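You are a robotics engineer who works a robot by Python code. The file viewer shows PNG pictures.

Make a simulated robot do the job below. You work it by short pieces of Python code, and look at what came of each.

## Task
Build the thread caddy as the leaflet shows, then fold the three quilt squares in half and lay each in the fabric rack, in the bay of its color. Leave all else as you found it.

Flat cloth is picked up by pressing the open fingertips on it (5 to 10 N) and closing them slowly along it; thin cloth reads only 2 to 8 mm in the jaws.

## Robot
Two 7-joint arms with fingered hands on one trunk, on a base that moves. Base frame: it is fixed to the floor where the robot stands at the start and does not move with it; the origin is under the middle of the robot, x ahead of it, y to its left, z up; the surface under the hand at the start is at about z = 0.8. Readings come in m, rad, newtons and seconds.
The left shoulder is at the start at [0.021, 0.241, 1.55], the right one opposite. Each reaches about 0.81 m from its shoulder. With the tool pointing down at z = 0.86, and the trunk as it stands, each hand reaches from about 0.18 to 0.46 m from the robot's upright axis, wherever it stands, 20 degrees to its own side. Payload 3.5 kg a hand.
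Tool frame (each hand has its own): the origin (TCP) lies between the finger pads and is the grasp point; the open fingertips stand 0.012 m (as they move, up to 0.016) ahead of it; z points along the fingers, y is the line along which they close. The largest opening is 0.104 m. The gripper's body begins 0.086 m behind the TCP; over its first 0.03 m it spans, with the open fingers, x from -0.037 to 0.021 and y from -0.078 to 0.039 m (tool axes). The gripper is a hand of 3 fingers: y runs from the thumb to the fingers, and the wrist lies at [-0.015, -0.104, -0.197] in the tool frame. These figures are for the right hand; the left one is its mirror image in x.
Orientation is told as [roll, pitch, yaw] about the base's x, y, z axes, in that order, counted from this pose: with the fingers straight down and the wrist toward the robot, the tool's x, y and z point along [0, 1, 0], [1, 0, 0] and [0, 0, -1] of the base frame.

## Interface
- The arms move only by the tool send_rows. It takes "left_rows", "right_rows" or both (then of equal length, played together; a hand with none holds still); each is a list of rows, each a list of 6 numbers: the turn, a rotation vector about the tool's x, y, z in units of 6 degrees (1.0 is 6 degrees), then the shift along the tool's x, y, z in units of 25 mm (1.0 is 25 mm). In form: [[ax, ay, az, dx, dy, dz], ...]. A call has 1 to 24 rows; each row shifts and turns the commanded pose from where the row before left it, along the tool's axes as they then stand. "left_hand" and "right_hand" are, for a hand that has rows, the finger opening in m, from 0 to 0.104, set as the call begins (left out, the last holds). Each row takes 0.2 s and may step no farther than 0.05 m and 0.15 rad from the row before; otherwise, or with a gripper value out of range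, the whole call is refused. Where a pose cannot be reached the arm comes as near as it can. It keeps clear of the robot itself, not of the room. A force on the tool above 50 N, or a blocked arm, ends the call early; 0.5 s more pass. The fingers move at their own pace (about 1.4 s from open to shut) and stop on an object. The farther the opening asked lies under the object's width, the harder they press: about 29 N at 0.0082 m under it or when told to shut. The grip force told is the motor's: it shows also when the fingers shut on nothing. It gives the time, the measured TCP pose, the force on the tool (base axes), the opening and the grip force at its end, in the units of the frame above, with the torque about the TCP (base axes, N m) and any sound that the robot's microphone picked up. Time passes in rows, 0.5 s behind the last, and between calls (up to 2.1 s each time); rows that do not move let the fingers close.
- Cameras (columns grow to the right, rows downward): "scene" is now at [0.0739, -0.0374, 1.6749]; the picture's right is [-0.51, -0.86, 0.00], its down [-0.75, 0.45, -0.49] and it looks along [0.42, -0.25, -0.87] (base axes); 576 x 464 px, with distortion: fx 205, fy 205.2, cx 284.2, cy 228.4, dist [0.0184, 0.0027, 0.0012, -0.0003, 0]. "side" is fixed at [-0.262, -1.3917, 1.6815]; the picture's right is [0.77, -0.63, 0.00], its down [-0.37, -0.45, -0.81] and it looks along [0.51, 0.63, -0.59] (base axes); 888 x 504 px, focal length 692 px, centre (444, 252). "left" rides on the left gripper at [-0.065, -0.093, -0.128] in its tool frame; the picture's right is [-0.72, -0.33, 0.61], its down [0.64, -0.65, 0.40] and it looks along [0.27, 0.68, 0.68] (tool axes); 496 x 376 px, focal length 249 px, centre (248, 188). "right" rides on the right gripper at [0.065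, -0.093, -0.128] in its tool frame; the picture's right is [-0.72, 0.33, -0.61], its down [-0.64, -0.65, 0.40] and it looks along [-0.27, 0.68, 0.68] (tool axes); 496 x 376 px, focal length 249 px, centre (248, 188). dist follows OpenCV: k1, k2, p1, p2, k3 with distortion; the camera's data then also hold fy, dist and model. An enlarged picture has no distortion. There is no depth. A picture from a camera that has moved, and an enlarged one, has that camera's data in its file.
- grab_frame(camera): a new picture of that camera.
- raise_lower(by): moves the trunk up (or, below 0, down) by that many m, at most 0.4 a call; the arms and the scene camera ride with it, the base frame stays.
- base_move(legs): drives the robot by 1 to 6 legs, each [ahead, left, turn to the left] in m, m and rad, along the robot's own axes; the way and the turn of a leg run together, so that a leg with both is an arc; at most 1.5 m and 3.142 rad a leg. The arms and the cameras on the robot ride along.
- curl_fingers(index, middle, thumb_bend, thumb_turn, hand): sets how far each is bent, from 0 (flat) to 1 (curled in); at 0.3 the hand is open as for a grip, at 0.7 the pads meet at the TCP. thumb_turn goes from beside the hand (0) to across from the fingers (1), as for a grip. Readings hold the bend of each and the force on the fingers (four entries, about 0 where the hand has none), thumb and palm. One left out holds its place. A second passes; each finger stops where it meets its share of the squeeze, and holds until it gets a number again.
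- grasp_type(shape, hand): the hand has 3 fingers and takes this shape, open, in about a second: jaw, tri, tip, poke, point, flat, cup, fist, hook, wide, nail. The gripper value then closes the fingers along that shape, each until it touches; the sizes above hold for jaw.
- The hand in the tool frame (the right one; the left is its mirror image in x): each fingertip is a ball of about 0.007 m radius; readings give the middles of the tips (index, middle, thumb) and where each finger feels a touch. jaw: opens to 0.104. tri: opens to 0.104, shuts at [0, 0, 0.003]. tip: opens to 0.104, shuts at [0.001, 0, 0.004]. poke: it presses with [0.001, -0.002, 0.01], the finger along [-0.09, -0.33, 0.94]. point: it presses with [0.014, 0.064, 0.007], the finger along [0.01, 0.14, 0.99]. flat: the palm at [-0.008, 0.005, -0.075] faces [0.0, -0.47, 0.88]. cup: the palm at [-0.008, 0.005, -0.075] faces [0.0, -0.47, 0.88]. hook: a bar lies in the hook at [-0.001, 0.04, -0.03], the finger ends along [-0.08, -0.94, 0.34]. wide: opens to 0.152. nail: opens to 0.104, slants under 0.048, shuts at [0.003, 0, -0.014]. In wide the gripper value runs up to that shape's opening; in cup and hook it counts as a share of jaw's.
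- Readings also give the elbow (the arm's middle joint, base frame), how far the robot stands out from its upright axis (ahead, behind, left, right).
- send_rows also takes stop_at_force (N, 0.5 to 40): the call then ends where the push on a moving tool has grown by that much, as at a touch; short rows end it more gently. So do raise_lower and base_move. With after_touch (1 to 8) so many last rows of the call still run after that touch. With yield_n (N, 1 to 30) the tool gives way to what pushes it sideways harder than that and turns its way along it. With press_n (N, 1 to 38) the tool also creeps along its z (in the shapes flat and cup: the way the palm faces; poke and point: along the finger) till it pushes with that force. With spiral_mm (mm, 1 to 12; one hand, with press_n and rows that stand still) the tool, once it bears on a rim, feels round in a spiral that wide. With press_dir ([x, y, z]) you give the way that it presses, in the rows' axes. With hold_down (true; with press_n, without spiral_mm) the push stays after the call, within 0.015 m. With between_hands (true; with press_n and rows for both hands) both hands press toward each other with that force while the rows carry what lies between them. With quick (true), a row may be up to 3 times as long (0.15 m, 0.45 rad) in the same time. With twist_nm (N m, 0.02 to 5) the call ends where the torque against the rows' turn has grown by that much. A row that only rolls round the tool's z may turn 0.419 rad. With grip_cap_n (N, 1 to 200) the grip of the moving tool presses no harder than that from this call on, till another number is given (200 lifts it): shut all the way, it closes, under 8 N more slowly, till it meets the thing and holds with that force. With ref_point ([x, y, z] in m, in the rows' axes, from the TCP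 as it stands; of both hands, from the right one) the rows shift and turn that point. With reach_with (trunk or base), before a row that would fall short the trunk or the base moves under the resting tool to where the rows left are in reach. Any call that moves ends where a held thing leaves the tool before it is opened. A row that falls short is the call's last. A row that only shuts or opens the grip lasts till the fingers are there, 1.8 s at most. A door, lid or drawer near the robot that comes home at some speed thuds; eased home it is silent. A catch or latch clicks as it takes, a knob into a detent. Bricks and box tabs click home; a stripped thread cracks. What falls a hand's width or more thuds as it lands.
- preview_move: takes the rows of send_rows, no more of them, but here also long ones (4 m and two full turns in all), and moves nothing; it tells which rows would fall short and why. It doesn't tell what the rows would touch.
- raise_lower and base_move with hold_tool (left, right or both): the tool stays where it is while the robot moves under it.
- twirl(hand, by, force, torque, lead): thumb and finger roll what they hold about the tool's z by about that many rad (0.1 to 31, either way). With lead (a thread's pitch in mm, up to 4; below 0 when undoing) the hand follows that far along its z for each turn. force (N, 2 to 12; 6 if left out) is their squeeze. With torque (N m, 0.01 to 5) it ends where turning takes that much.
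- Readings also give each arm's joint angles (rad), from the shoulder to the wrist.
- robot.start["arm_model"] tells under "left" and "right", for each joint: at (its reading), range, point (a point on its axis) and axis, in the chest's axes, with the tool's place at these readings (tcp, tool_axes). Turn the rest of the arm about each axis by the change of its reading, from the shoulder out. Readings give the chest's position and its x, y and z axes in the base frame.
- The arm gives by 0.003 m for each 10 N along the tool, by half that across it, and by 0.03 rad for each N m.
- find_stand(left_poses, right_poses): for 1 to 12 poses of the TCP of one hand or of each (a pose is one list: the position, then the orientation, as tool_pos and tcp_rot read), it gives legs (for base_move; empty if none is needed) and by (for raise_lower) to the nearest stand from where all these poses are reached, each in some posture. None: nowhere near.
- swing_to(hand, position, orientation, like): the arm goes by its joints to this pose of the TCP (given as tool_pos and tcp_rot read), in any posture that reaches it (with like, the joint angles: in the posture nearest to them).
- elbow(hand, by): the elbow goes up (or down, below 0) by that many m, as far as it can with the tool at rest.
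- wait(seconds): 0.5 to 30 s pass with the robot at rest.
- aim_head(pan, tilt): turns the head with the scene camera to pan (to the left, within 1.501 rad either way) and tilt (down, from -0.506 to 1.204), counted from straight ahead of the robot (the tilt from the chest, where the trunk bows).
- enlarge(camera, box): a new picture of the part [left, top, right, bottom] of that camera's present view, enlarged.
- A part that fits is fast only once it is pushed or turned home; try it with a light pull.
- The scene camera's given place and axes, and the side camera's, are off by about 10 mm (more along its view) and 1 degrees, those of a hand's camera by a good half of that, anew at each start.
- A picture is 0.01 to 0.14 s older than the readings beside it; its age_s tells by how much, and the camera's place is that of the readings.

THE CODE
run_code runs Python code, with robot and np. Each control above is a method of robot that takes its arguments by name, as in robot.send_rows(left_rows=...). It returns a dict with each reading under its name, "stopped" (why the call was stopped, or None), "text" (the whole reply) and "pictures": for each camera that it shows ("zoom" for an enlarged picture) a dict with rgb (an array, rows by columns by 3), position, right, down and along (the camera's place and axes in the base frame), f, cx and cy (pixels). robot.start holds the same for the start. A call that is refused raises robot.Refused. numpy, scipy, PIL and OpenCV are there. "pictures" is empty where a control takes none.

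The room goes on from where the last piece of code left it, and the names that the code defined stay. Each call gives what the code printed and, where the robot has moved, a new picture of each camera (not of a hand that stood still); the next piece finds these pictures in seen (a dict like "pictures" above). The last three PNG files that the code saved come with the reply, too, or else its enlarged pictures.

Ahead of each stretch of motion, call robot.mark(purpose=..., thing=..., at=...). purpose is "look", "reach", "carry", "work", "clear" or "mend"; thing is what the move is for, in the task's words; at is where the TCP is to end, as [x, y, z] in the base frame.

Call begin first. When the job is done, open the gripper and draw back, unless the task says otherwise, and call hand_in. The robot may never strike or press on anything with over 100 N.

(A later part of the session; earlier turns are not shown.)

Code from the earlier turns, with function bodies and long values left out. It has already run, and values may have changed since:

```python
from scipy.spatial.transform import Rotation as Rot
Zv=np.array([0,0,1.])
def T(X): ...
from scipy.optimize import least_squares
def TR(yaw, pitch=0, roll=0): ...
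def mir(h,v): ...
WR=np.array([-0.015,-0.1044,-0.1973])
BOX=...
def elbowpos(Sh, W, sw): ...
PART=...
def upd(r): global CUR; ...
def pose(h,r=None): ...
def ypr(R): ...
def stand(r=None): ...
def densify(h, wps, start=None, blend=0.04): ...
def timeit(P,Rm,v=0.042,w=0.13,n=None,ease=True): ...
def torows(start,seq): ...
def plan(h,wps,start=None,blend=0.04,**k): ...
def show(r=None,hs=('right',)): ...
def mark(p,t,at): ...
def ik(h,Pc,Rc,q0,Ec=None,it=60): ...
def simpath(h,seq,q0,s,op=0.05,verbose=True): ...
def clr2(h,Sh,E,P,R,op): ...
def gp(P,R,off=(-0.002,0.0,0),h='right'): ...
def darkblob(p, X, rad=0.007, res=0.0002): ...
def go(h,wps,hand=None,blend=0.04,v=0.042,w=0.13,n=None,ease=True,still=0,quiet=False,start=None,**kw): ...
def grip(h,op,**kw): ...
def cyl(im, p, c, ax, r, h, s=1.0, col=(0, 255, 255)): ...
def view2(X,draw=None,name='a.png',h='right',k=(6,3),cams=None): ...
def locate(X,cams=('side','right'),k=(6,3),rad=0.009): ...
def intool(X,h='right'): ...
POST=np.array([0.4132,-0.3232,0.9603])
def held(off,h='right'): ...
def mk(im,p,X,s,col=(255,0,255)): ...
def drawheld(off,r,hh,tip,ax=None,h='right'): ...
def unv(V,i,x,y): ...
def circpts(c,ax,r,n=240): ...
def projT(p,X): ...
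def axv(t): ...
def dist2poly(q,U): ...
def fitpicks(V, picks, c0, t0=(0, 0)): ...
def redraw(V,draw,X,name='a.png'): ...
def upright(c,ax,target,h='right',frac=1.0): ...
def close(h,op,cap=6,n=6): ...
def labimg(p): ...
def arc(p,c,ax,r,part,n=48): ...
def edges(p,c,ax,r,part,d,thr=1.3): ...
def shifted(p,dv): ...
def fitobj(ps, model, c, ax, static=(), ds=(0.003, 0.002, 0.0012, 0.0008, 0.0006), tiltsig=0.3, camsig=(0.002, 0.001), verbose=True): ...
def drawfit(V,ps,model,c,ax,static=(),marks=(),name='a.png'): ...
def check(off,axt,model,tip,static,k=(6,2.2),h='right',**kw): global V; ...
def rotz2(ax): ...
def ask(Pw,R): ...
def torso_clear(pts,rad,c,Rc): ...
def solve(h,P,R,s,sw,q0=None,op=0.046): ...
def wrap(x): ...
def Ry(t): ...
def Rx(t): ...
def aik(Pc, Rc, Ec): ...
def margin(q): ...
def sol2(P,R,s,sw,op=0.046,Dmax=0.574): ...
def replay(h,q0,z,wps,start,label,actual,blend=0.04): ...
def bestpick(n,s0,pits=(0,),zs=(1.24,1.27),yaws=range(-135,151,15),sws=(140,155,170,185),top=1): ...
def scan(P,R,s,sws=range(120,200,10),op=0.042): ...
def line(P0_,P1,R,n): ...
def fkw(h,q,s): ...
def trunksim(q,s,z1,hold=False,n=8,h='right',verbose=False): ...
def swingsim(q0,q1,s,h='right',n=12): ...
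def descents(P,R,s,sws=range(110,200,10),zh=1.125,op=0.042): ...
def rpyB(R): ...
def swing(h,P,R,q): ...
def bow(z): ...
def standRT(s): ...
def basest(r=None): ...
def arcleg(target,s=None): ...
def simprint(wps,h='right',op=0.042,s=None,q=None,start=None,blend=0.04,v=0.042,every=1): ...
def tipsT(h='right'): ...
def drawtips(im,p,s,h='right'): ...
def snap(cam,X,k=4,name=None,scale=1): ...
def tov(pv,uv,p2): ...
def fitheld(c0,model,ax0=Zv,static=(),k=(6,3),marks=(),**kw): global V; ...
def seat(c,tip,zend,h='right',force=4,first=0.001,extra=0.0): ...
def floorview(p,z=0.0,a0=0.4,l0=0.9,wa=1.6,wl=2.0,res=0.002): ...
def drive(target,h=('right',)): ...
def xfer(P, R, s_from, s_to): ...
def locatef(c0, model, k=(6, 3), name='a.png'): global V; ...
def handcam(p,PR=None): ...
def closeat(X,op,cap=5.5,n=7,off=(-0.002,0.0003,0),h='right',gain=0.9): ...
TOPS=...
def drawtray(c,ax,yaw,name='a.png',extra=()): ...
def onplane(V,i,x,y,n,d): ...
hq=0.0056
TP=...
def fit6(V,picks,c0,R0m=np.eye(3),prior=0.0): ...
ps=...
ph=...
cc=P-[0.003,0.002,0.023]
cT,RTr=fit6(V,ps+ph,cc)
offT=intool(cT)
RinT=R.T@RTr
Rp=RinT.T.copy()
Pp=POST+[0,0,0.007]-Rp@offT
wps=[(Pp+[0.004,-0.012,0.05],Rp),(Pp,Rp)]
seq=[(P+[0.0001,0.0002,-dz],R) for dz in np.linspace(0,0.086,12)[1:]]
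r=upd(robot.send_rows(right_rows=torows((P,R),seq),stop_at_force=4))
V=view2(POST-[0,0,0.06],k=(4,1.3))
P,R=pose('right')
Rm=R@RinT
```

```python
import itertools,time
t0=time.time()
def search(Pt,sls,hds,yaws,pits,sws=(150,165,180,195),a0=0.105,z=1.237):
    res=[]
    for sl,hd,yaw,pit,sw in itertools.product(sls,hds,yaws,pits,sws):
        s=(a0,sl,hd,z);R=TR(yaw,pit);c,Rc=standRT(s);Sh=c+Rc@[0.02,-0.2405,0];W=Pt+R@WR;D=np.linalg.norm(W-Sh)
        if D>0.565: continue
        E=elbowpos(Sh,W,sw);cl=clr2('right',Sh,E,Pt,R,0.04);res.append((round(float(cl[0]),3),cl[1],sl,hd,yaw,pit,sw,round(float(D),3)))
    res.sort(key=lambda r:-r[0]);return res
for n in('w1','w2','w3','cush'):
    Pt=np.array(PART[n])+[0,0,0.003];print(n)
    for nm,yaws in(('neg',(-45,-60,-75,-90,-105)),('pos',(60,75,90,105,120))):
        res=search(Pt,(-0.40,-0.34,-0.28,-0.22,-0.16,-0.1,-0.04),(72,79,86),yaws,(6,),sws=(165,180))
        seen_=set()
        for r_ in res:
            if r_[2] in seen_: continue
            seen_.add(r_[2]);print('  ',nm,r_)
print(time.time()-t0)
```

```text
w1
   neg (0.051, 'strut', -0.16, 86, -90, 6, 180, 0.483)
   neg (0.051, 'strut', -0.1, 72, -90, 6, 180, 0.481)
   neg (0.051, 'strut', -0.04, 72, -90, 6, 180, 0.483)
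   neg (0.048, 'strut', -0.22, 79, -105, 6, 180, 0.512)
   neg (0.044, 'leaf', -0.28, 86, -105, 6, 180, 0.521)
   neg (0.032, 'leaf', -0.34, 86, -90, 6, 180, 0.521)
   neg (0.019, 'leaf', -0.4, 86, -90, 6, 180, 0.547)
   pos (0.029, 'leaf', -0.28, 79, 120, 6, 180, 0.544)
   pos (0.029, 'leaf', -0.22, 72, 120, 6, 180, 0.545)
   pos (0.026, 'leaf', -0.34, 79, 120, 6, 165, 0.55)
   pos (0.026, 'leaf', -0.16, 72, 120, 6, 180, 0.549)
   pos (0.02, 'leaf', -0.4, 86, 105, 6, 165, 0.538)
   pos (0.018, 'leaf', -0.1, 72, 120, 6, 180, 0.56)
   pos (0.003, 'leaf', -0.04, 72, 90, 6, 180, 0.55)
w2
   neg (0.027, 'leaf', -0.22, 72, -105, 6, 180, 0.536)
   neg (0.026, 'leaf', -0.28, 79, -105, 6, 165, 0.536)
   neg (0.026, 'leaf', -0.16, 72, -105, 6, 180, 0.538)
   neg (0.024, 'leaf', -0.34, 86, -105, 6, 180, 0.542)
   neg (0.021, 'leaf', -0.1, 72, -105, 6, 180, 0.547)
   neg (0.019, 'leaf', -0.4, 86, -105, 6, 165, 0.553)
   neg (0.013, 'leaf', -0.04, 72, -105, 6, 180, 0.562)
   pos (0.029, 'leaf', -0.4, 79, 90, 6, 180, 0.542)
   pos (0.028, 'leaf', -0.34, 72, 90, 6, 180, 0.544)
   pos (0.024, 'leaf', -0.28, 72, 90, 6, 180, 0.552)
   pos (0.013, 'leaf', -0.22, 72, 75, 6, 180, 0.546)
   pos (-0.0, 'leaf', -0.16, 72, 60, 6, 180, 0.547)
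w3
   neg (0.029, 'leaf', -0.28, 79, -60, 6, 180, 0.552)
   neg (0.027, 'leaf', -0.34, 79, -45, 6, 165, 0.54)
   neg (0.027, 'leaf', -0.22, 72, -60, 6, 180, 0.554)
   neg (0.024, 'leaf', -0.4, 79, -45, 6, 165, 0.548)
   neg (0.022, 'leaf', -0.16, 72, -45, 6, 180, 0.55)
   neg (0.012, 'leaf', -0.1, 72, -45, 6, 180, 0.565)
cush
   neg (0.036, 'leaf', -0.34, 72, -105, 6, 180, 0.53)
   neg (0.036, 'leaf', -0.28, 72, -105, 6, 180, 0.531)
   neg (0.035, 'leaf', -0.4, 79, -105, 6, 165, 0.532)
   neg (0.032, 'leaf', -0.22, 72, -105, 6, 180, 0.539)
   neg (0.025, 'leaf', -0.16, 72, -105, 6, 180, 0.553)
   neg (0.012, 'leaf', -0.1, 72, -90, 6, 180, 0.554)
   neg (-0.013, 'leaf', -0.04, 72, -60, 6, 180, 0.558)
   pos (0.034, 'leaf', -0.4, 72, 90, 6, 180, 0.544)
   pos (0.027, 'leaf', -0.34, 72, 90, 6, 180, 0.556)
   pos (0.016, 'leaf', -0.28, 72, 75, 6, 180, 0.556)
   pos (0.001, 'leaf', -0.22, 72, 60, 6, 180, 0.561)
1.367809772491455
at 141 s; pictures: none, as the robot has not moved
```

```python
BOX['tray']=(np.array([POST[0],POST[1],0.889]),np.array([0.055,0.055,0.004]),None)
P,R=pose('right');Rw=TR(-35,0);Xw=np.array([0.5009,-0.5294,0.823]);Pg=gp(Xw,Rw)
wps=[(P+[0,0,0.095],R),([0.48,-0.48,0.98],TR(-40,1)),(Pg+[0,0,0.075],Rw),(Pg+[0,0,0.026],Rw)]
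seq,rows,q=simprint(wps,op=0.037,blend=0.03);print(len(rows))
Rp=TR(-15,0)
for pin in((0,-0.044),(0,0.044)):
    Pp=gp([POST[0]+pin[0],POST[1]+pin[1],0.9485],Rp)
    print(pin);_=simprint([(Pg,Rw),(Pg+[0,0,0.07],Rw),([0.47,-0.46,0.97],TR(-25)),(Pp+[0,0,0.02],Rp),(Pp-[0,0,0.033],Rp)],op=0.02,q=q,start=seq[-1],every=2)
```

```text
[ 0.418 -0.319  0.927] [-55.   4.  -3.] [-0.39  2.19 -0.84  1.66  1.86 -0.7   2.26] e0.000 sw172 0.011 post torso 0.30
[ 0.418 -0.319  0.962] [-55.   4.  -3.] [-0.29  2.27 -0.91  1.69  1.92 -0.73  2.18] e0.000 sw172 0.011 post torso 0.30
[ 0.42  -0.325  0.999] [-55.   4.  -3.] [-0.19  2.34 -0.97  1.72  1.97 -0.76  2.09] e0.000 sw171 0.031 post torso 0.29
[ 0.434 -0.361  0.997] [-51.   3.  -2.] [-0.13  2.32 -1.1   1.72  1.91 -0.65  2.03] e0.000 sw173 0.029 post torso 0.30
[ 0.448 -0.397  0.992] [-48.   3.  -1.] [-0.09  2.29 -1.23  1.7   1.85 -0.54  1.97] e0.000 sw176 0.051 post torso 0.30
[ 0.462 -0.433  0.987] [-44.   2.  -1.] [-0.04  2.26 -1.36  1.66  1.81 -0.43  1.91] e0.000 sw178 0.085 post torso 0.30
[ 0.476 -0.469  0.981] [-41.   1.  -0.] [ 0.02  2.21 -1.49  1.59  1.79 -0.32  1.83] e0.000 sw-179 0.105 tray torso 0.30
[ 0.487 -0.494  0.956] [-39.   1.   0.] [ 0.02  2.11 -1.57  1.51  1.74 -0.21  1.83] e0.000 sw-175 0.109 tray torso 0.31
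[ 0.495 -0.513  0.923] [-37.   0.   0.] [-0.03  1.99 -1.61  1.4   1.67 -0.11  1.91] e0.000 sw-170 0.093 leaf torso 0.32
[ 0.502 -0.527  0.888] [-35.   0.   0.] [-0.1   1.87 -1.61  1.29  1.42 -0.05  2.18] e0.000 sw-166 0.070 leaf torso 0.32
[ 0.502 -0.528  0.861] [-35.   0.   0.] [ 0.05  1.79 -1.68  1.23  1.28 -0.1   2.27] e0.000 sw-169 0.056 leaf torso 0.32
[ 0.502 -0.528  0.849] [-35.   0.   0.] [ 0.07  1.76 -1.7   1.2   1.25 -0.11  2.3 ] e0.000 sw-170 0.051 leaf torso 0.33
12
(0, -0.044)
[ 0.502 -0.528  0.84 ] [-35.   0.   0.] [ 0.08  1.73 -1.71  1.17  1.23 -0.11  2.32] e0.000 sw-170 0.052 leaf torso 0.33
[ 0.495 -0.513  0.91 ] [-33.   0.   0.] [ 0.05  1.96 -1.66  1.4   1.18 -0.11  2.32] e0.000 sw-172 0.090 post torso 0.32
[ 0.47  -0.462  0.964] [-25.   0.   0.] [ 0.17  2.19 -1.59  1.67  1.01 -0.22  2.3 ] e0.000 sw176 0.094 tray torso 0.30
[ 0.431 -0.395  0.969] [-18.   0.   0.] [ 0.28  2.27 -1.47  1.91  0.85 -0.43  2.33] e0.000 sw164 0.054 post torso 0.30
[ 0.414 -0.365  0.927] [-15.   0.   0.] [ 0.36  2.15 -1.46  1.95  0.69 -0.58  2.42] e0.000 sw158 0.023 post torso 0.30
[ 0.414 -0.365  0.916] [-15.   0.   0.] [ 0.38  2.11 -1.48  1.93  0.66 -0.6   2.44] e0.000 sw158 0.012 tray torso 0.31
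(0, 0.044)
[ 0.502 -0.528  0.84 ] [-35.   0.   0.] [ 0.08  1.73 -1.71  1.17  1.23 -0.11  2.32] e0.000 sw-170 0.052 leaf torso 0.33
[ 0.495 -0.512  0.911] [-33.   0.   0.] [ 0.05  1.97 -1.66  1.4   1.17 -0.11  2.32] e0.000 sw-172 0.090 post torso 0.32
[ 0.471 -0.46   0.965] [-25.   0.   0.] [ 0.15  2.19 -1.58  1.67  1.02 -0.21  2.3 ] e0.000 sw177 0.094 tray torso 0.30
[ 0.447 -0.386  0.969] [-21.   0.   0.] [ 0.15  2.25 -1.38  1.83  0.99 -0.4   2.3 ] e0.000 sw168 0.046 post torso 0.30
[ 0.424 -0.311  0.969] [-17.   0.   0.] [ 0.1   2.24 -1.15  1.93  1.02 -0.57  2.3 ] e0.000 sw161 0.005 post torso 0.30
[ 0.414 -0.277  0.927] [-15.   0.   0.] [ 0.05  2.1  -1.03  1.91  0.92 -0.7   2.37] e0.000 sw154 0.015 post torso 0.31
[ 0.414 -0.277  0.916] [-15.   0.   0.] [ 0.05  2.06 -1.02  1.89  0.89 -0.72  2.39] e0.000 sw154 0.012 tray torso 0.31
at 141 s; pictures: none, as the robot has not moved
```

```python
Rw=TR(-52,0);Pg=gp(Xw,Rw)
wps=[(P+[0,0,0.10],R),([0.48,-0.48,0.98],TR(-53,1)),(Pg+[0,0,0.075],Rw),(Pg+[0,0,0.026],Rw)]
seq,rows,q=simprint(wps,op=0.037,blend=0.03,every=3)
Pp=gp([POST[0],POST[1]-0.044,0.9485],Rp)
_=simprint([(Pg,Rw),(Pg+[0,0,0.07],Rw),([0.46,-0.45,0.965],TR(-35)),(Pp+[0,0,0.015],Rp),(Pp-[0,0,0.033],Rp)],op=0.02,q=q,start=seq[-1],every=2)
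mark('clear','upper tray',P+[0,0,0.1])
r=upd(robot.send_rows(right_rows=[[0.]*6],right_hand=0.037));show(r)
mark('reach','white spool',Pg)
go('right',wps,blend=0.03)
```

```text
[ 0.418 -0.319  0.927] [-55.   4.  -3.] [-0.39  2.2  -0.84  1.66  1.86 -0.7   2.26] e0.000 sw172 0.011 post torso 0.30
[ 0.433 -0.358  1.001] [-55.   3.  -2.] [-0.14  2.32 -1.08  1.7   1.95 -0.71  2.04] e0.000 sw172 0.031 post torso 0.30
[ 0.475 -0.467  0.982] [-53.   1.  -0.] [ 0.01  2.19 -1.42  1.54  1.92 -0.5   1.87] e0.000 sw178 0.102 tray torso 0.30
[ 0.502 -0.528  0.888] [-52.   0.   0.] [ 0.03  1.85 -1.58  1.22  1.92 -0.36  1.83] e0.000 sw-175 0.073 leaf torso 0.32
[ 0.502 -0.528  0.849] [-52.   0.   0.] [ 0.01  1.73 -1.55  1.12  1.88 -0.35  1.89] e0.000 sw-175 0.054 leaf torso 0.33
[ 0.502 -0.528  0.84 ] [-52.   0.   0.] [ 0.    1.71 -1.55  1.09  1.87 -0.36  1.9 ] e0.000 sw-175 0.054 leaf torso 0.33
[ 0.493 -0.511  0.909] [-48.   0.   0.] [-0.03  1.95 -1.52  1.36  1.79 -0.31  1.94] e0.000 sw-174 0.094 post torso 0.32
[ 0.463 -0.456  0.958] [-36.   0.   0.] [-0.19  2.2  -1.42  1.68  1.23 -0.17  2.45] e0.000 sw-169 0.084 tray torso 0.30
[ 0.431 -0.396  0.964] [-22.   0.   0.] [ 0.09  2.27 -1.4   1.9   0.82 -0.38  2.53] e0.000 sw173 0.052 post torso 0.30
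[ 0.414 -0.365  0.927] [-15.   0.   0.] [ 0.2   2.16 -1.39  1.95  0.62 -0.52  2.57] e0.000 sw165 0.023 post torso 0.30
[ 0.414 -0.365  0.916] [-15.   0.   0.] [ 0.21  2.12 -1.4   1.93  0.6  -0.54  2.58] e0.000 sw164 0.012 tray torso 0.31
t 142.3 stopped None stand [-0.2872 -0.3183 78.6208  1.2382]
right P [ 0.4181 -0.3203  0.9062] ypr [-55.2   4.1  -2.9] F [0.4 0.2 0. ] op 0.0369 grip 0.0 
   q [-0.459, 2.15, -0.791, 1.634, 1.815, -0.679, 2.314] E [ 0.2328 -0.3045  1.3499] sw 173 D 0.44 clr (np.float64(8.159685436382944e-05), 'tray')
   fingers [0.5, 0.0, 0.0, 0.0, 0.0, 0.0] [[0.0057, 0.0257, 0.0039], [-0.0109, 0.0264, 0.004], [-0.0002, -0.0256, 0.0027]]
{'left_mean force': [0.14, 0.01, -0.01], 'right_mean force': [0.07, 0.08, 1.13], 'right_touch': [[0.0097, 0.0274, 0.0117], None, None], "right joints allow a turn about the tool's z of": [1.222, -2.967]}
t 145.1 stopped None stand [-0.2867 -0.3193 78.6247  1.2388]
right P [ 0.5016 -0.5293  0.8466] ypr [-52.1   0.1  -0.1] F [-0.4 -0.   0.1] op 0.0373 grip 0.0 
   q [0.019, 1.728, -1.559, 1.117, 1.862, -0.356, 1.902] E [ 0.2492 -0.4057  1.2541] sw -176 D 0.522 clr (np.float64(0.05305387625261997), 'leaf')
   fingers [0.1, 0.0, 0.0, 0.1, 0.0, 0.1] [[0.0057, 0.0257, 0.0039], [-0.0109, 0.0264, 0.004], [-0.0002, -0.0256, 0.0027]]
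{"right joints allow a turn about the tool's z of": [0.698, -0.175]}
   miss mm [-0.8 -1.2 -2.4]
at 145 s; pictures: scene, right, side
```

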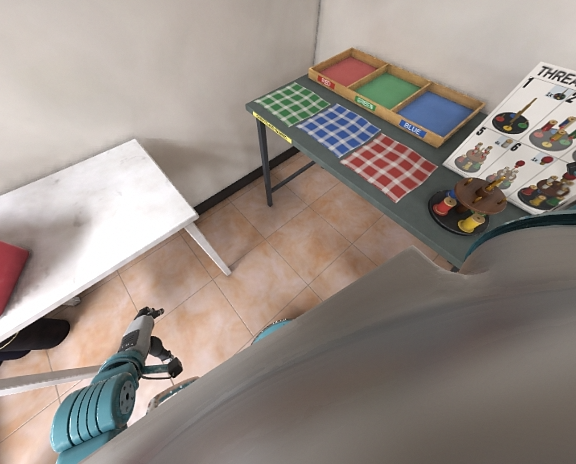

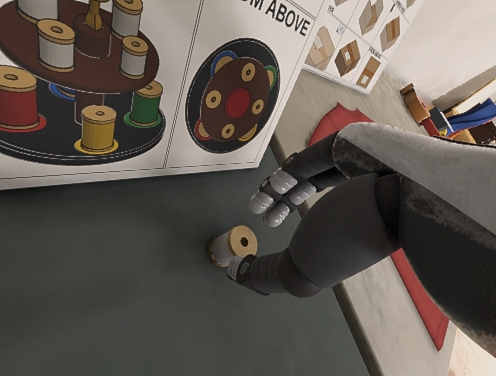

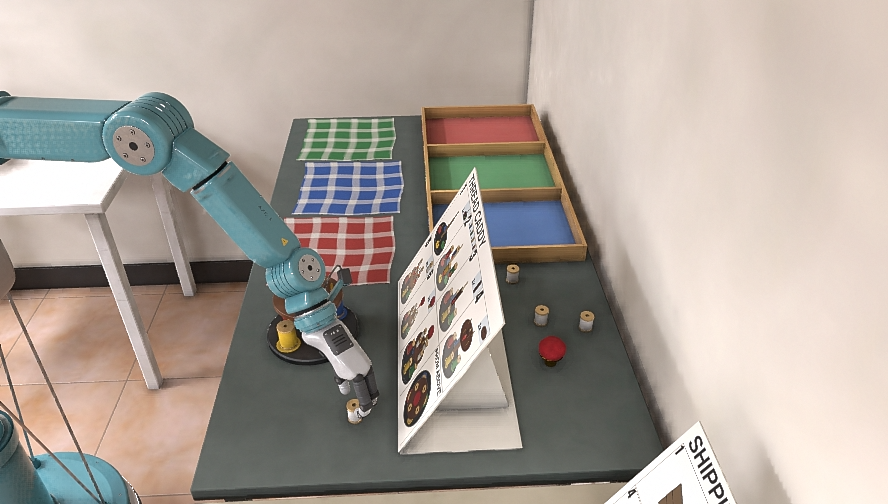

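```python
WSP=[(0.0318,0.0125,'all'),(0.0318,0.0036,'all'),(0.0288,0.0125,'near'),(0,0.0125,'near')]
out=locatef([0.5009,-0.5294,0.8007],WSP,k=(6,3))
```

```text
side [ 0.501  -0.5292  0.8325] in tool [-0.0004 -0.0005  0.0141]
right [ 0.5    -0.5294  0.8325] in tool [-0.0013 -0.001   0.0141]
at 145 s; pictures: a.png
```

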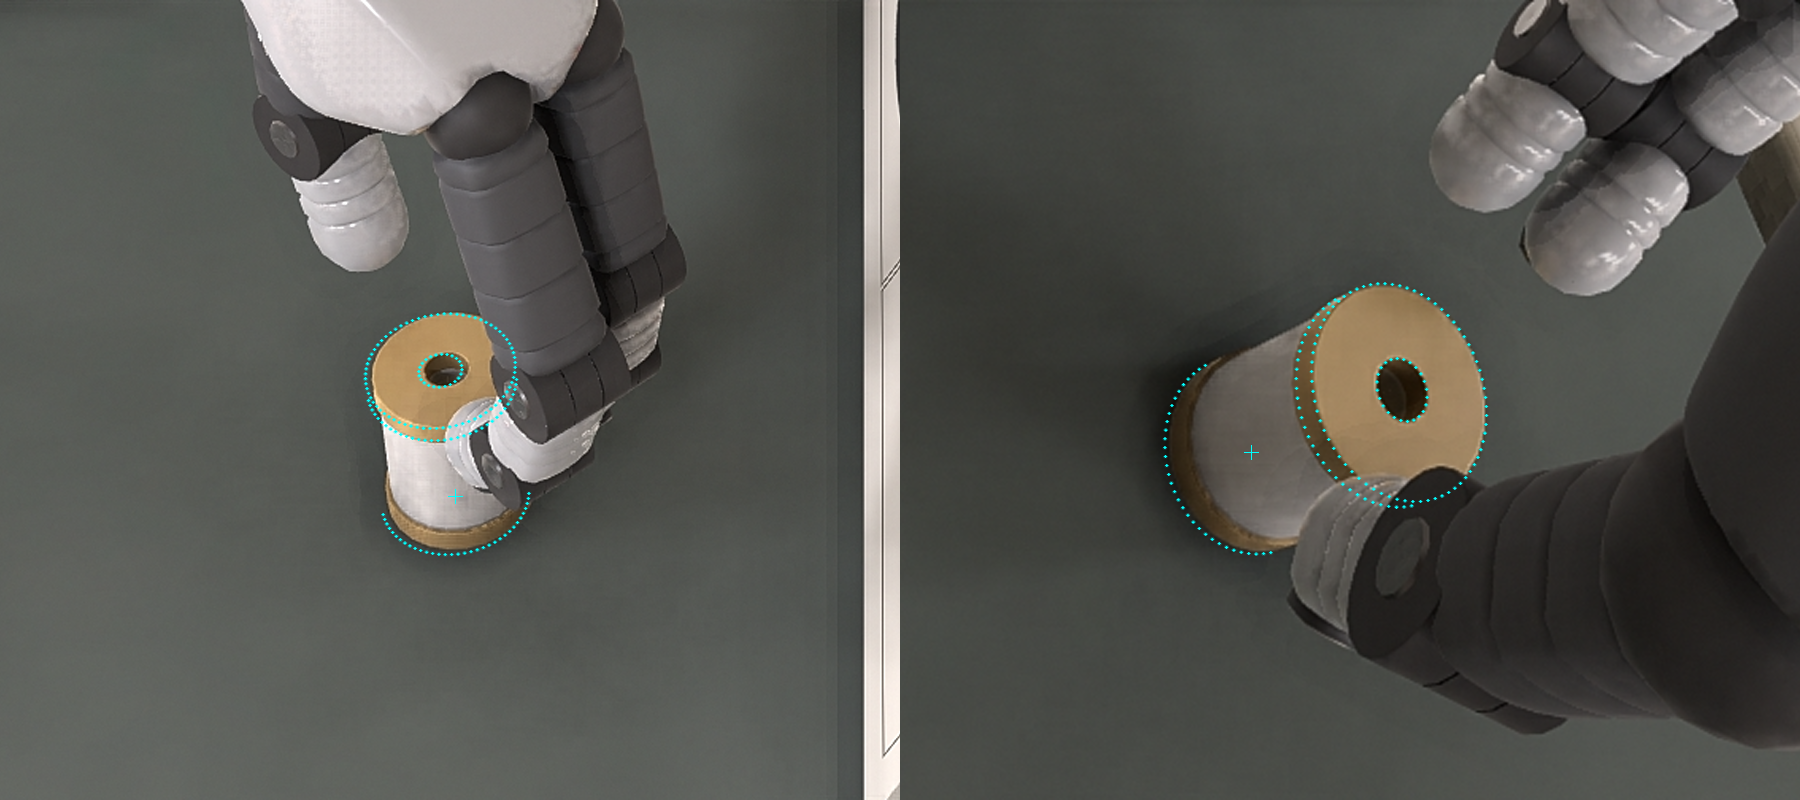

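```python
WSP=[(0.0318,0.012,'all'),(0.0318,0.0036,'all'),(0.0288,0.012,'near'),(0,0.012,'near')]
def downclose(X,op,cap=5.5,off=(-0.003,0.0002,0),zt=None,h='right',R=None):
    P,R0_=pose(h);R=R0_ if R is None else R;Pg=gp(X,R,off,h)
    seq=[(P+(Pg-P)*np.array([min(1,2*t),min(1,2*t),t]),R) for t in(0.35,0.75,0.95,1)]
    r=upd(robot.send_rows(**{h+'_rows':torows((P,R0_),seq)}));print('down: in tool',intool(X,h),'F',T(r[h+'_force']).round(1))
    e=intool(X,h)-mir(h,off);e[2]=0
    if np.linalg.norm(e)<0.0012: e*=0
    rows=[[0,0,0,*[float(v) for v in e*0.6/0.025]]]+[[0.]*6]*6
    r=upd(robot.send_rows(**{h+'_rows':rows,h+'_hand':op},grip_cap_n=cap));show(r,(h,));print('   in tool',intool(X,h))
downclose(np.array([0.5004,-0.5293,0.824]),0.0145)
c,ax,offW,axW=fitheld([0.5004,-0.5293,0.8007],WSP)
```

```text
down: in tool [-0.0036  0.     -0.0001] F [-0.2  0.2  0.6]
t 148.6 stopped None stand [-0.2868 -0.3193 78.6247  1.2387]
right P [ 0.5038 -0.527   0.8259] ypr [-52.1   0.1   0.1] F [-0.1 -0.5 -0.5] op 0.0215 grip 5.6 
   q [0.017, 1.66, -1.541, 1.049, 1.843, -0.368, 1.915] E [ 0.2481 -0.4041  1.2346] sw -175 D 0.532 clr (np.float64(0.045354786330407106), 'leaf')
   fingers [1.6, 1.6, 0.1, 0.0, 3.1, 0.1] [[0.0063, 0.0137, 0.0031], [-0.0105, 0.0171, 0.0029], [-0.001, -0.0161, 0.0029]]
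{'left_mean force': [-0.01, -0.16, -0.04], 'right_mean force': [-0.01, 0.04, 0.14], 'right_touch': [[0.0034, 0.0094, 0.003], [-0.0089, 0.011, 0.003], [-0.0015, -0.0111, 0.0017]], "right joints allow a turn about the tool's z of": [0.524, -0.175]}
   in tool [-0.0041 -0.0003  0.0019]
inliers [(74, 83), (0, 0), (78, 87), (0, 0)] dv [ 0.      0.      0.      0.     -0.      0.     -0.0011 -0.002   0.0003  0.      0.0006  0.001 ]
foot [ 0.5    -0.5283  0.8013] tilt [-0.5 -2. ] in tool [-0.0038 -0.0012  0.0246]
at 149 s; pictures: scene, right, side, a.png
```

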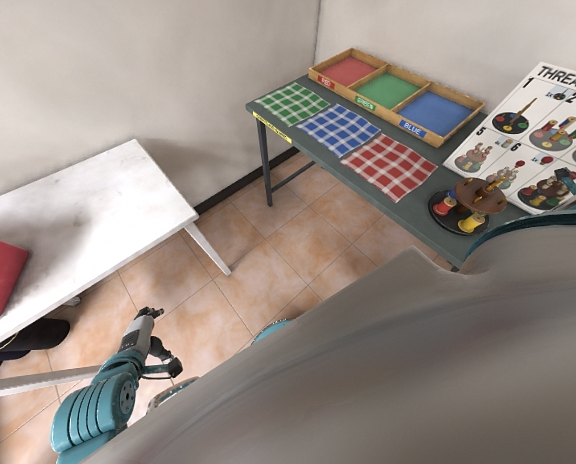

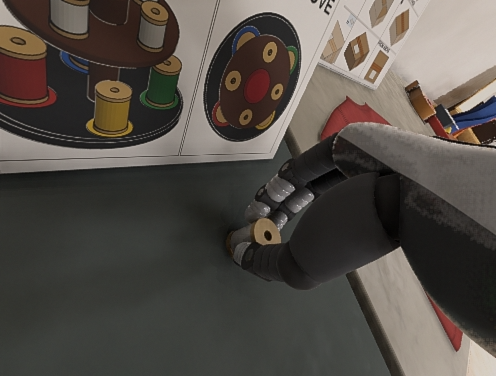

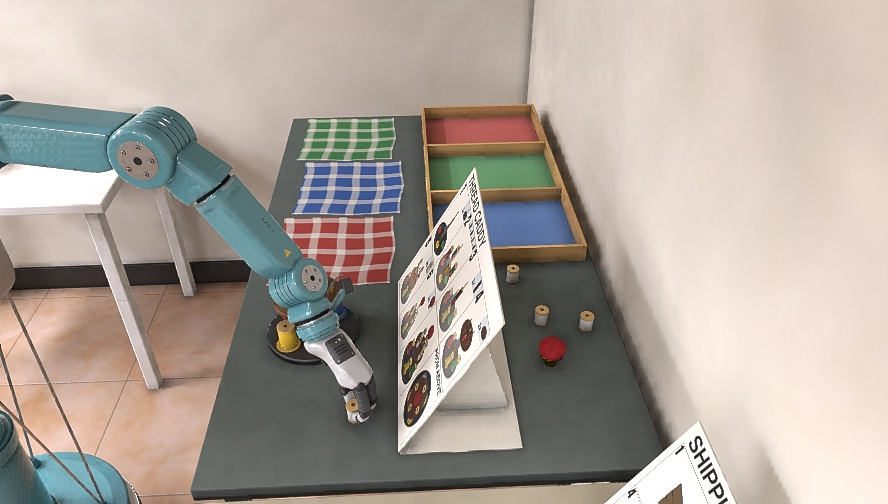

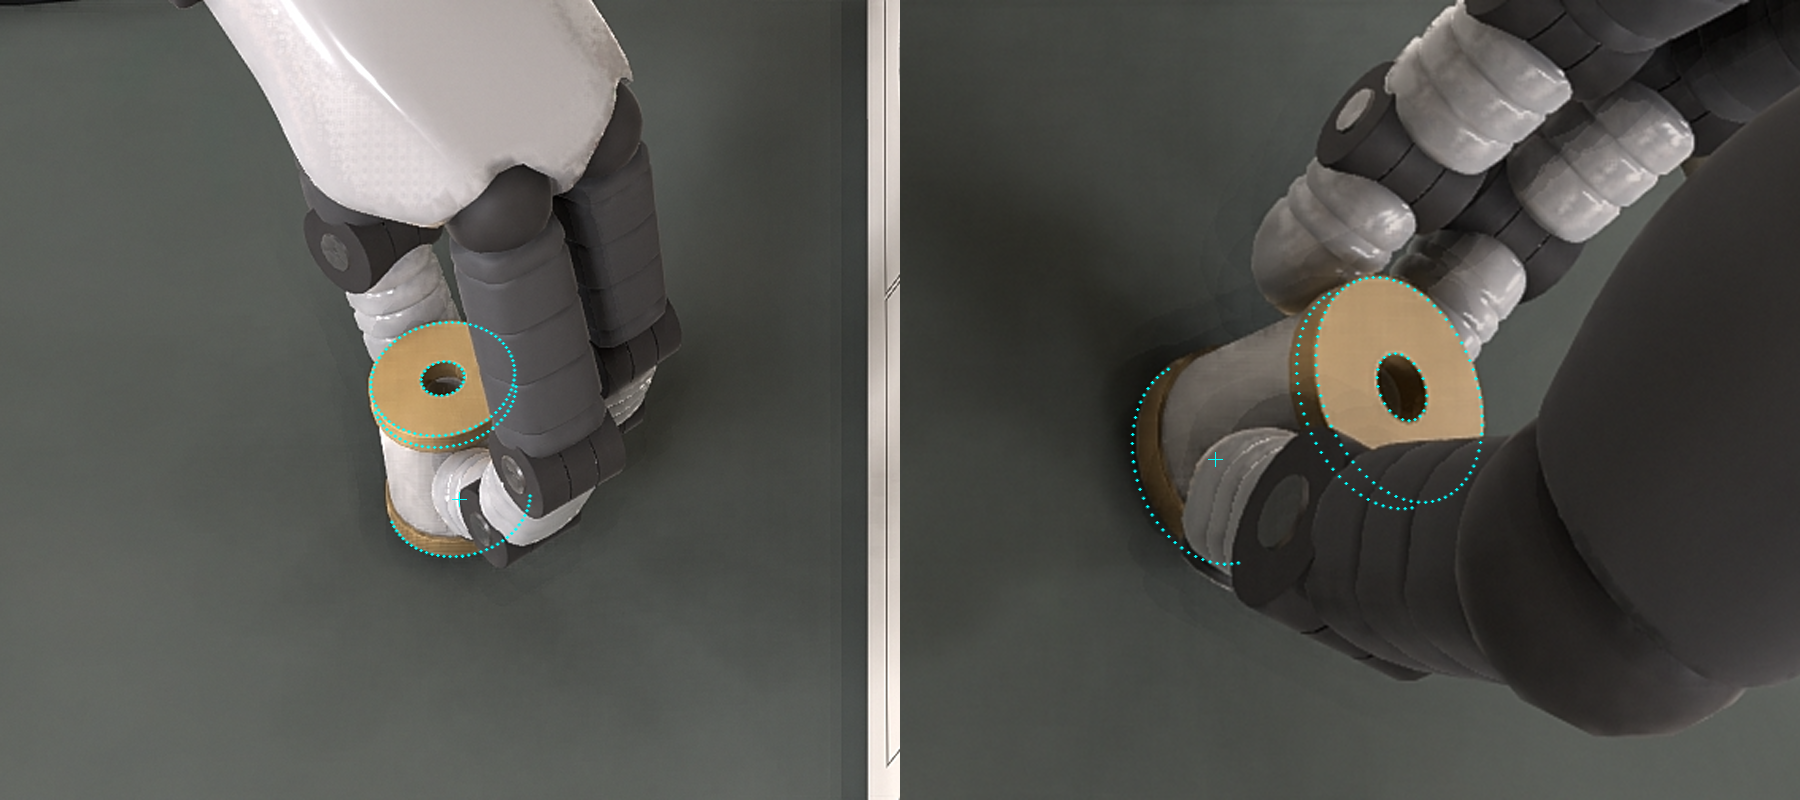

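```python
PIN={'-l':np.array([POST[0],POST[1]-0.044,0.9185]),'+l':np.array([POST[0],POST[1]+0.044,0.9185]),'-a':np.array([POST[0]-0.044,POST[1],0.9185]),'+a':np.array([POST[0]+0.044,POST[1],0.9185])}
P,R=pose('right');offW=np.array([-0.0040,-0.0004,0.0250]);axW=np.array([0,0,-1.])
Rp=TR(-16);Pp=PIN['-l']+[0,0,0.007]-Rp@offW
wps=[(P+[0,0,0.07],R),([0.455,-0.445,0.972],TR(-32)),(Pp+[0,0,0.018],Rp),(Pp,Rp)]
seq,rows,q=simprint(wps,op=0.02,v=0.036,blend=0.025)
mark('carry','white spool',Pp-[0,0,0.032])
go('right',wps,v=0.036,blend=0.025)
TRS=[(np.array([POST[0],POST[1],0.893]),0.061,'all')]
c,ax=check(offW,axW,WSP,PIN['-l'],[],k=(6,2.2))
```

```text
[ 0.504 -0.527  0.843] [-52.   0.   0.] [ 0.02  1.71 -1.55  1.1   1.86 -0.37  1.9 ] e0.000 sw-176 0.054 leaf torso 0.33
[ 0.504 -0.527  0.875] [-52.   0.   0.] [ 0.03  1.81 -1.57  1.18  1.9  -0.36  1.86] e0.000 sw-175 0.070 leaf torso 0.32
[ 0.498 -0.517  0.906] [-50.   0.   0.] [ 0.01  1.93 -1.55  1.31  1.84 -0.33  1.9 ] e0.000 sw-175 0.090 leaf torso 0.32
[ 0.484 -0.493  0.927] [-44.   0.   0.] [-0.12  2.04 -1.47  1.48  1.65 -0.24  2.07] e0.000 sw-172 0.091 post torso 0.31
[ 0.47  -0.47   0.949] [-38.   0.   0.] [-0.19  2.15 -1.44  1.63  1.32 -0.17  2.37] e0.000 sw-169 0.089 tray torso 0.31
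[ 0.456 -0.445  0.969] [-32.   0.   0.] [-0.08  2.24 -1.45  1.75  1.08 -0.22  2.48] e0.000 sw-175 0.085 tray torso 0.30
[ 0.44  -0.415  0.971] [-26.   0.   0.] [ 0.04  2.28 -1.42  1.85  0.92 -0.33  2.5 ] e0.000 sw176 0.070 post torso 0.30
[ 0.425 -0.383  0.969] [-20.   0.   0.] [ 0.11  2.29 -1.37  1.94  0.81 -0.41  2.51] e0.000 sw170 0.042 post torso 0.30
[ 0.415 -0.365  0.961] [-16.   0.   0.] [ 0.14  2.27 -1.35  1.98  0.74 -0.47  2.51] e0.000 sw167 0.025 post torso 0.30
[ 0.415 -0.363  0.951] [-16.   0.   0.] [ 0.16  2.23 -1.35  1.97  0.71 -0.49  2.53] e0.000 sw166 0.023 post torso 0.30
t 151.1 stopped None stand [-0.286  -0.3199 78.6205  1.2371]
right P [ 0.4143 -0.3614  0.9493] ypr [-16.   -0.2   0.1] F [0.1 0.6 0.7] op 0.0215 grip 5.5 
   q [0.176, 2.236, -1.36, 1.981, 0.705, -0.503, 2.524] E [ 0.1995 -0.4009  1.4006] sw 166 D 0.366 clr (np.float64(0.021865482198714085), 'post')
   fingers [1.5, 1.6, 0.1, 0.0, 3.1, 0.1] [[0.0063, 0.0137, 0.0031], [-0.0105, 0.0171, 0.0029], [-0.001, -0.0161, 0.0029]]
{'right_touch': [[0.0033, 0.0092, 0.003], [-0.0086, 0.0109, 0.003], [-0.0021, -0.0096, 0.0022]], "right joints allow a turn about the tool's z of": [2.443, -6.283]}
   miss mm [-0.4  2.  -1.2]
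inliers [(89, 101), (0, 0), (74, 86), (0, 0)] dv [-0.      0.     -0.      0.      0.      0.     -0.0004 -0.0017  0.0009  0.0003  0.0003 -0.0009]
foot - tip mm [0.1 2.1 5.9] tilt deg [-0.6 -2.7]  (by readings [-0.3  2.1  5.8] )
at 151 s; pictures: scene, right, side, a.png
```

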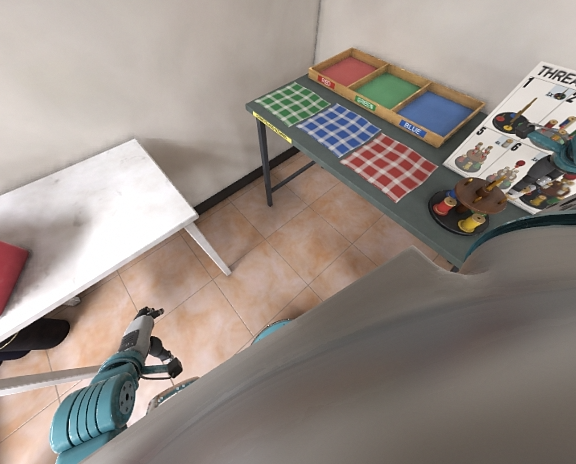

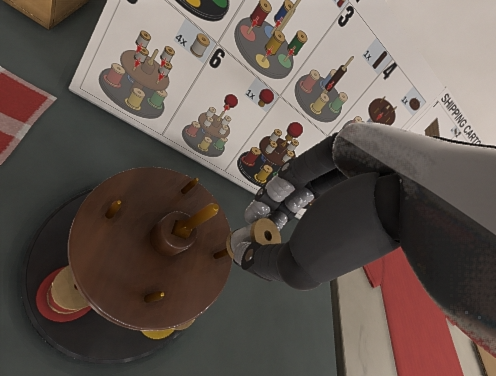

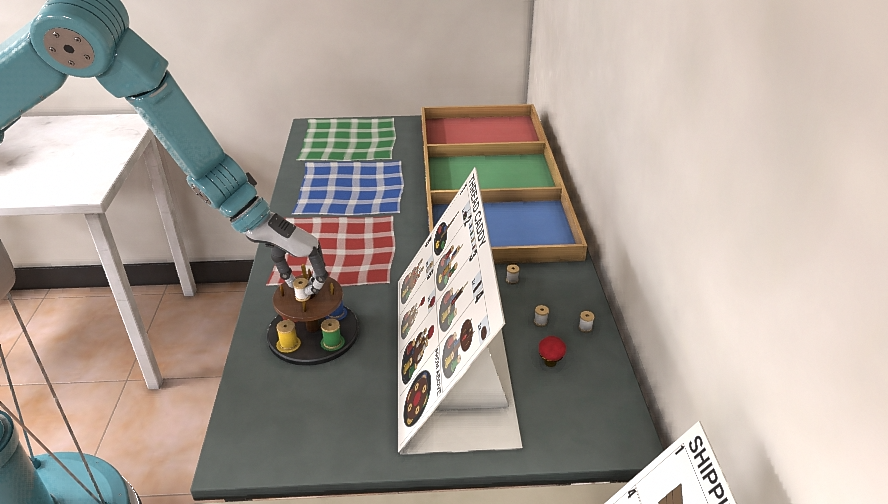

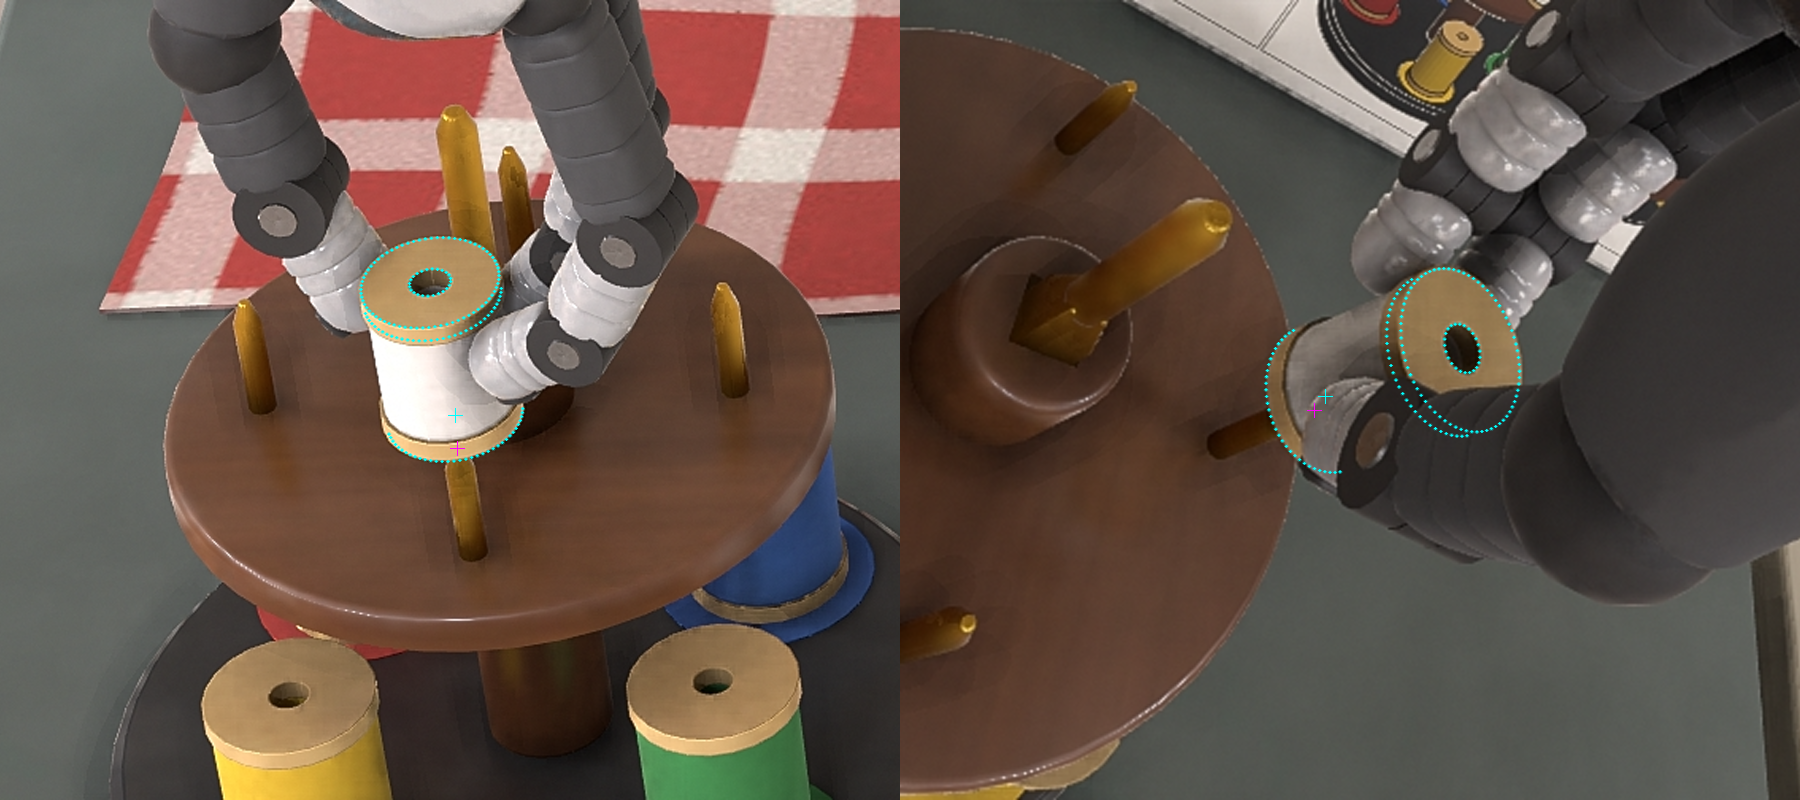

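```python
ps=[(0,'-a',(243,302)),(0,'+a',(722,285)),(0,'+l',(508,149)),(0,'b-a',(261,404)),(0,'b+a',(735,388)),(0,'b-l',(473,550))]
ph=[(1,'+a',(1131,87)),(1,'-a',(968,622)),(1,'b+a',(1070,140)),(1,'b-l',(1220,445))]
cc=np.array([POST[0],POST[1],0.885])
for pk,pr in((ps,0.3),(ph,0.3),(ps+ph,0)):
    cT,RTr=fit6(V,pk,cc,prior=pr);print({k:(cT+RTr@np.array(TP[k])).round(4) for k in PIN})
print(c)
```

```text
res [-0.1 -0.5  0.  -0.4 -0.  -0.2  0.1  0.5  0.1  0.4 -0.   0.3 -0.1  0.1  0. ]
  foot [ 0.413  -0.3227  0.8851] tilt [0.1 0.6] yaw -0.0 in tool [ 0.0367 -0.0122  0.0643] hub@grip [ 0.037  -0.0121  0.0443]
{'-l': array([ 0.413 , -0.3664,  0.919 ]), '+l': array([ 0.413 , -0.2784,  0.9181]), '-a': array([ 0.369 , -0.3224,  0.9186]), '+a': array([ 0.457 , -0.3224,  0.9185])}
res [ 0.4 -0.5 -0.1  0.2 -0.2  0.5  0.1 -0.2  0.1  0.5 -0.4]
  foot [ 0.4134 -0.3216  0.8835] tilt [-0.5  0.5] yaw -0.0 in tool [ 0.038  -0.0121  0.0658] hub@grip [ 0.0381 -0.0122  0.0458]
{'-l': array([ 0.4131, -0.3653,  0.9174]), '+l': array([ 0.4131, -0.2773,  0.9166]), '-a': array([ 0.3691, -0.3213,  0.9166]), '+a': array([ 0.4571, -0.3213,  0.9174])}
res [ 0.1 -0.5  0.  -0.5  0.1 -0.3  0.3  0.5  0.1  0.2  0.1  0.2  0.3 -0.4 -0.   0.3 -0.3  0.7  0.1  0.2 -0.   0.  -0. ]
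  foot [ 0.4129 -0.3214  0.884 ] tilt [-0.1  0.5] yaw -0.1 in tool [ 0.038  -0.0126  0.0653] hub@grip [ 0.0382 -0.0126  0.0453]
{'-l': array([ 0.4128, -0.3651,  0.9179]), '+l': array([ 0.4129, -0.2771,  0.9172]), '-a': array([ 0.3688, -0.321 ,  0.9175]), '+a': array([ 0.4568, -0.3211,  0.9176])}
[ 0.4133 -0.3651  0.9244]
at 151 s; pictures: none, as the robot has not moved
```

```python
PIN={k:cT+RTr@np.array(TP[k]) for k in PIN}
for k in PIN: PIN[k]=PIN[k]+[0.0002,-0.0006,0.0005]
seat(c,np.array([0.4131,-0.3650,0.918]),0.8915,force=3)
V=view2(PIN['-l']-[0,0,0.005],k=(6,2.2))
print(held(offW))
```

```text
t 152.9 stopped None stand [-0.2859 -0.3197 78.6205  1.2371]
right P [ 0.414  -0.3615  0.9166] ypr [-16.   -0.1   0.1] F [-0.3 -0.5 -0.6] op 0.0201 grip 5.4 
   q [0.22, 2.126, -1.388, 1.941, 0.634, -0.564, 2.562] E [ 0.2158 -0.4106  1.3691] sw 163 D 0.375 clr (np.float64(0.012565912022717295), 'tray')
   fingers [1.7, 1.9, 0.0, 0.0, 3.2, 0.0] [[0.0067, 0.0139, 0.0041], [-0.0105, 0.0171, 0.0029], [0.0006, -0.0158, 0.0015]]
{'right_touch': [[0.0032, 0.0089, 0.0036], [-0.0089, 0.0107, 0.0035], [-0.0013, -0.0098, 0.002]], "right joints allow a turn about the tool's z of": [2.269, -6.283]}
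   short by mm 0.2
[ 0.4125 -0.3652  0.8916]
at 153 s; pictures: scene, right, side, a.png
```

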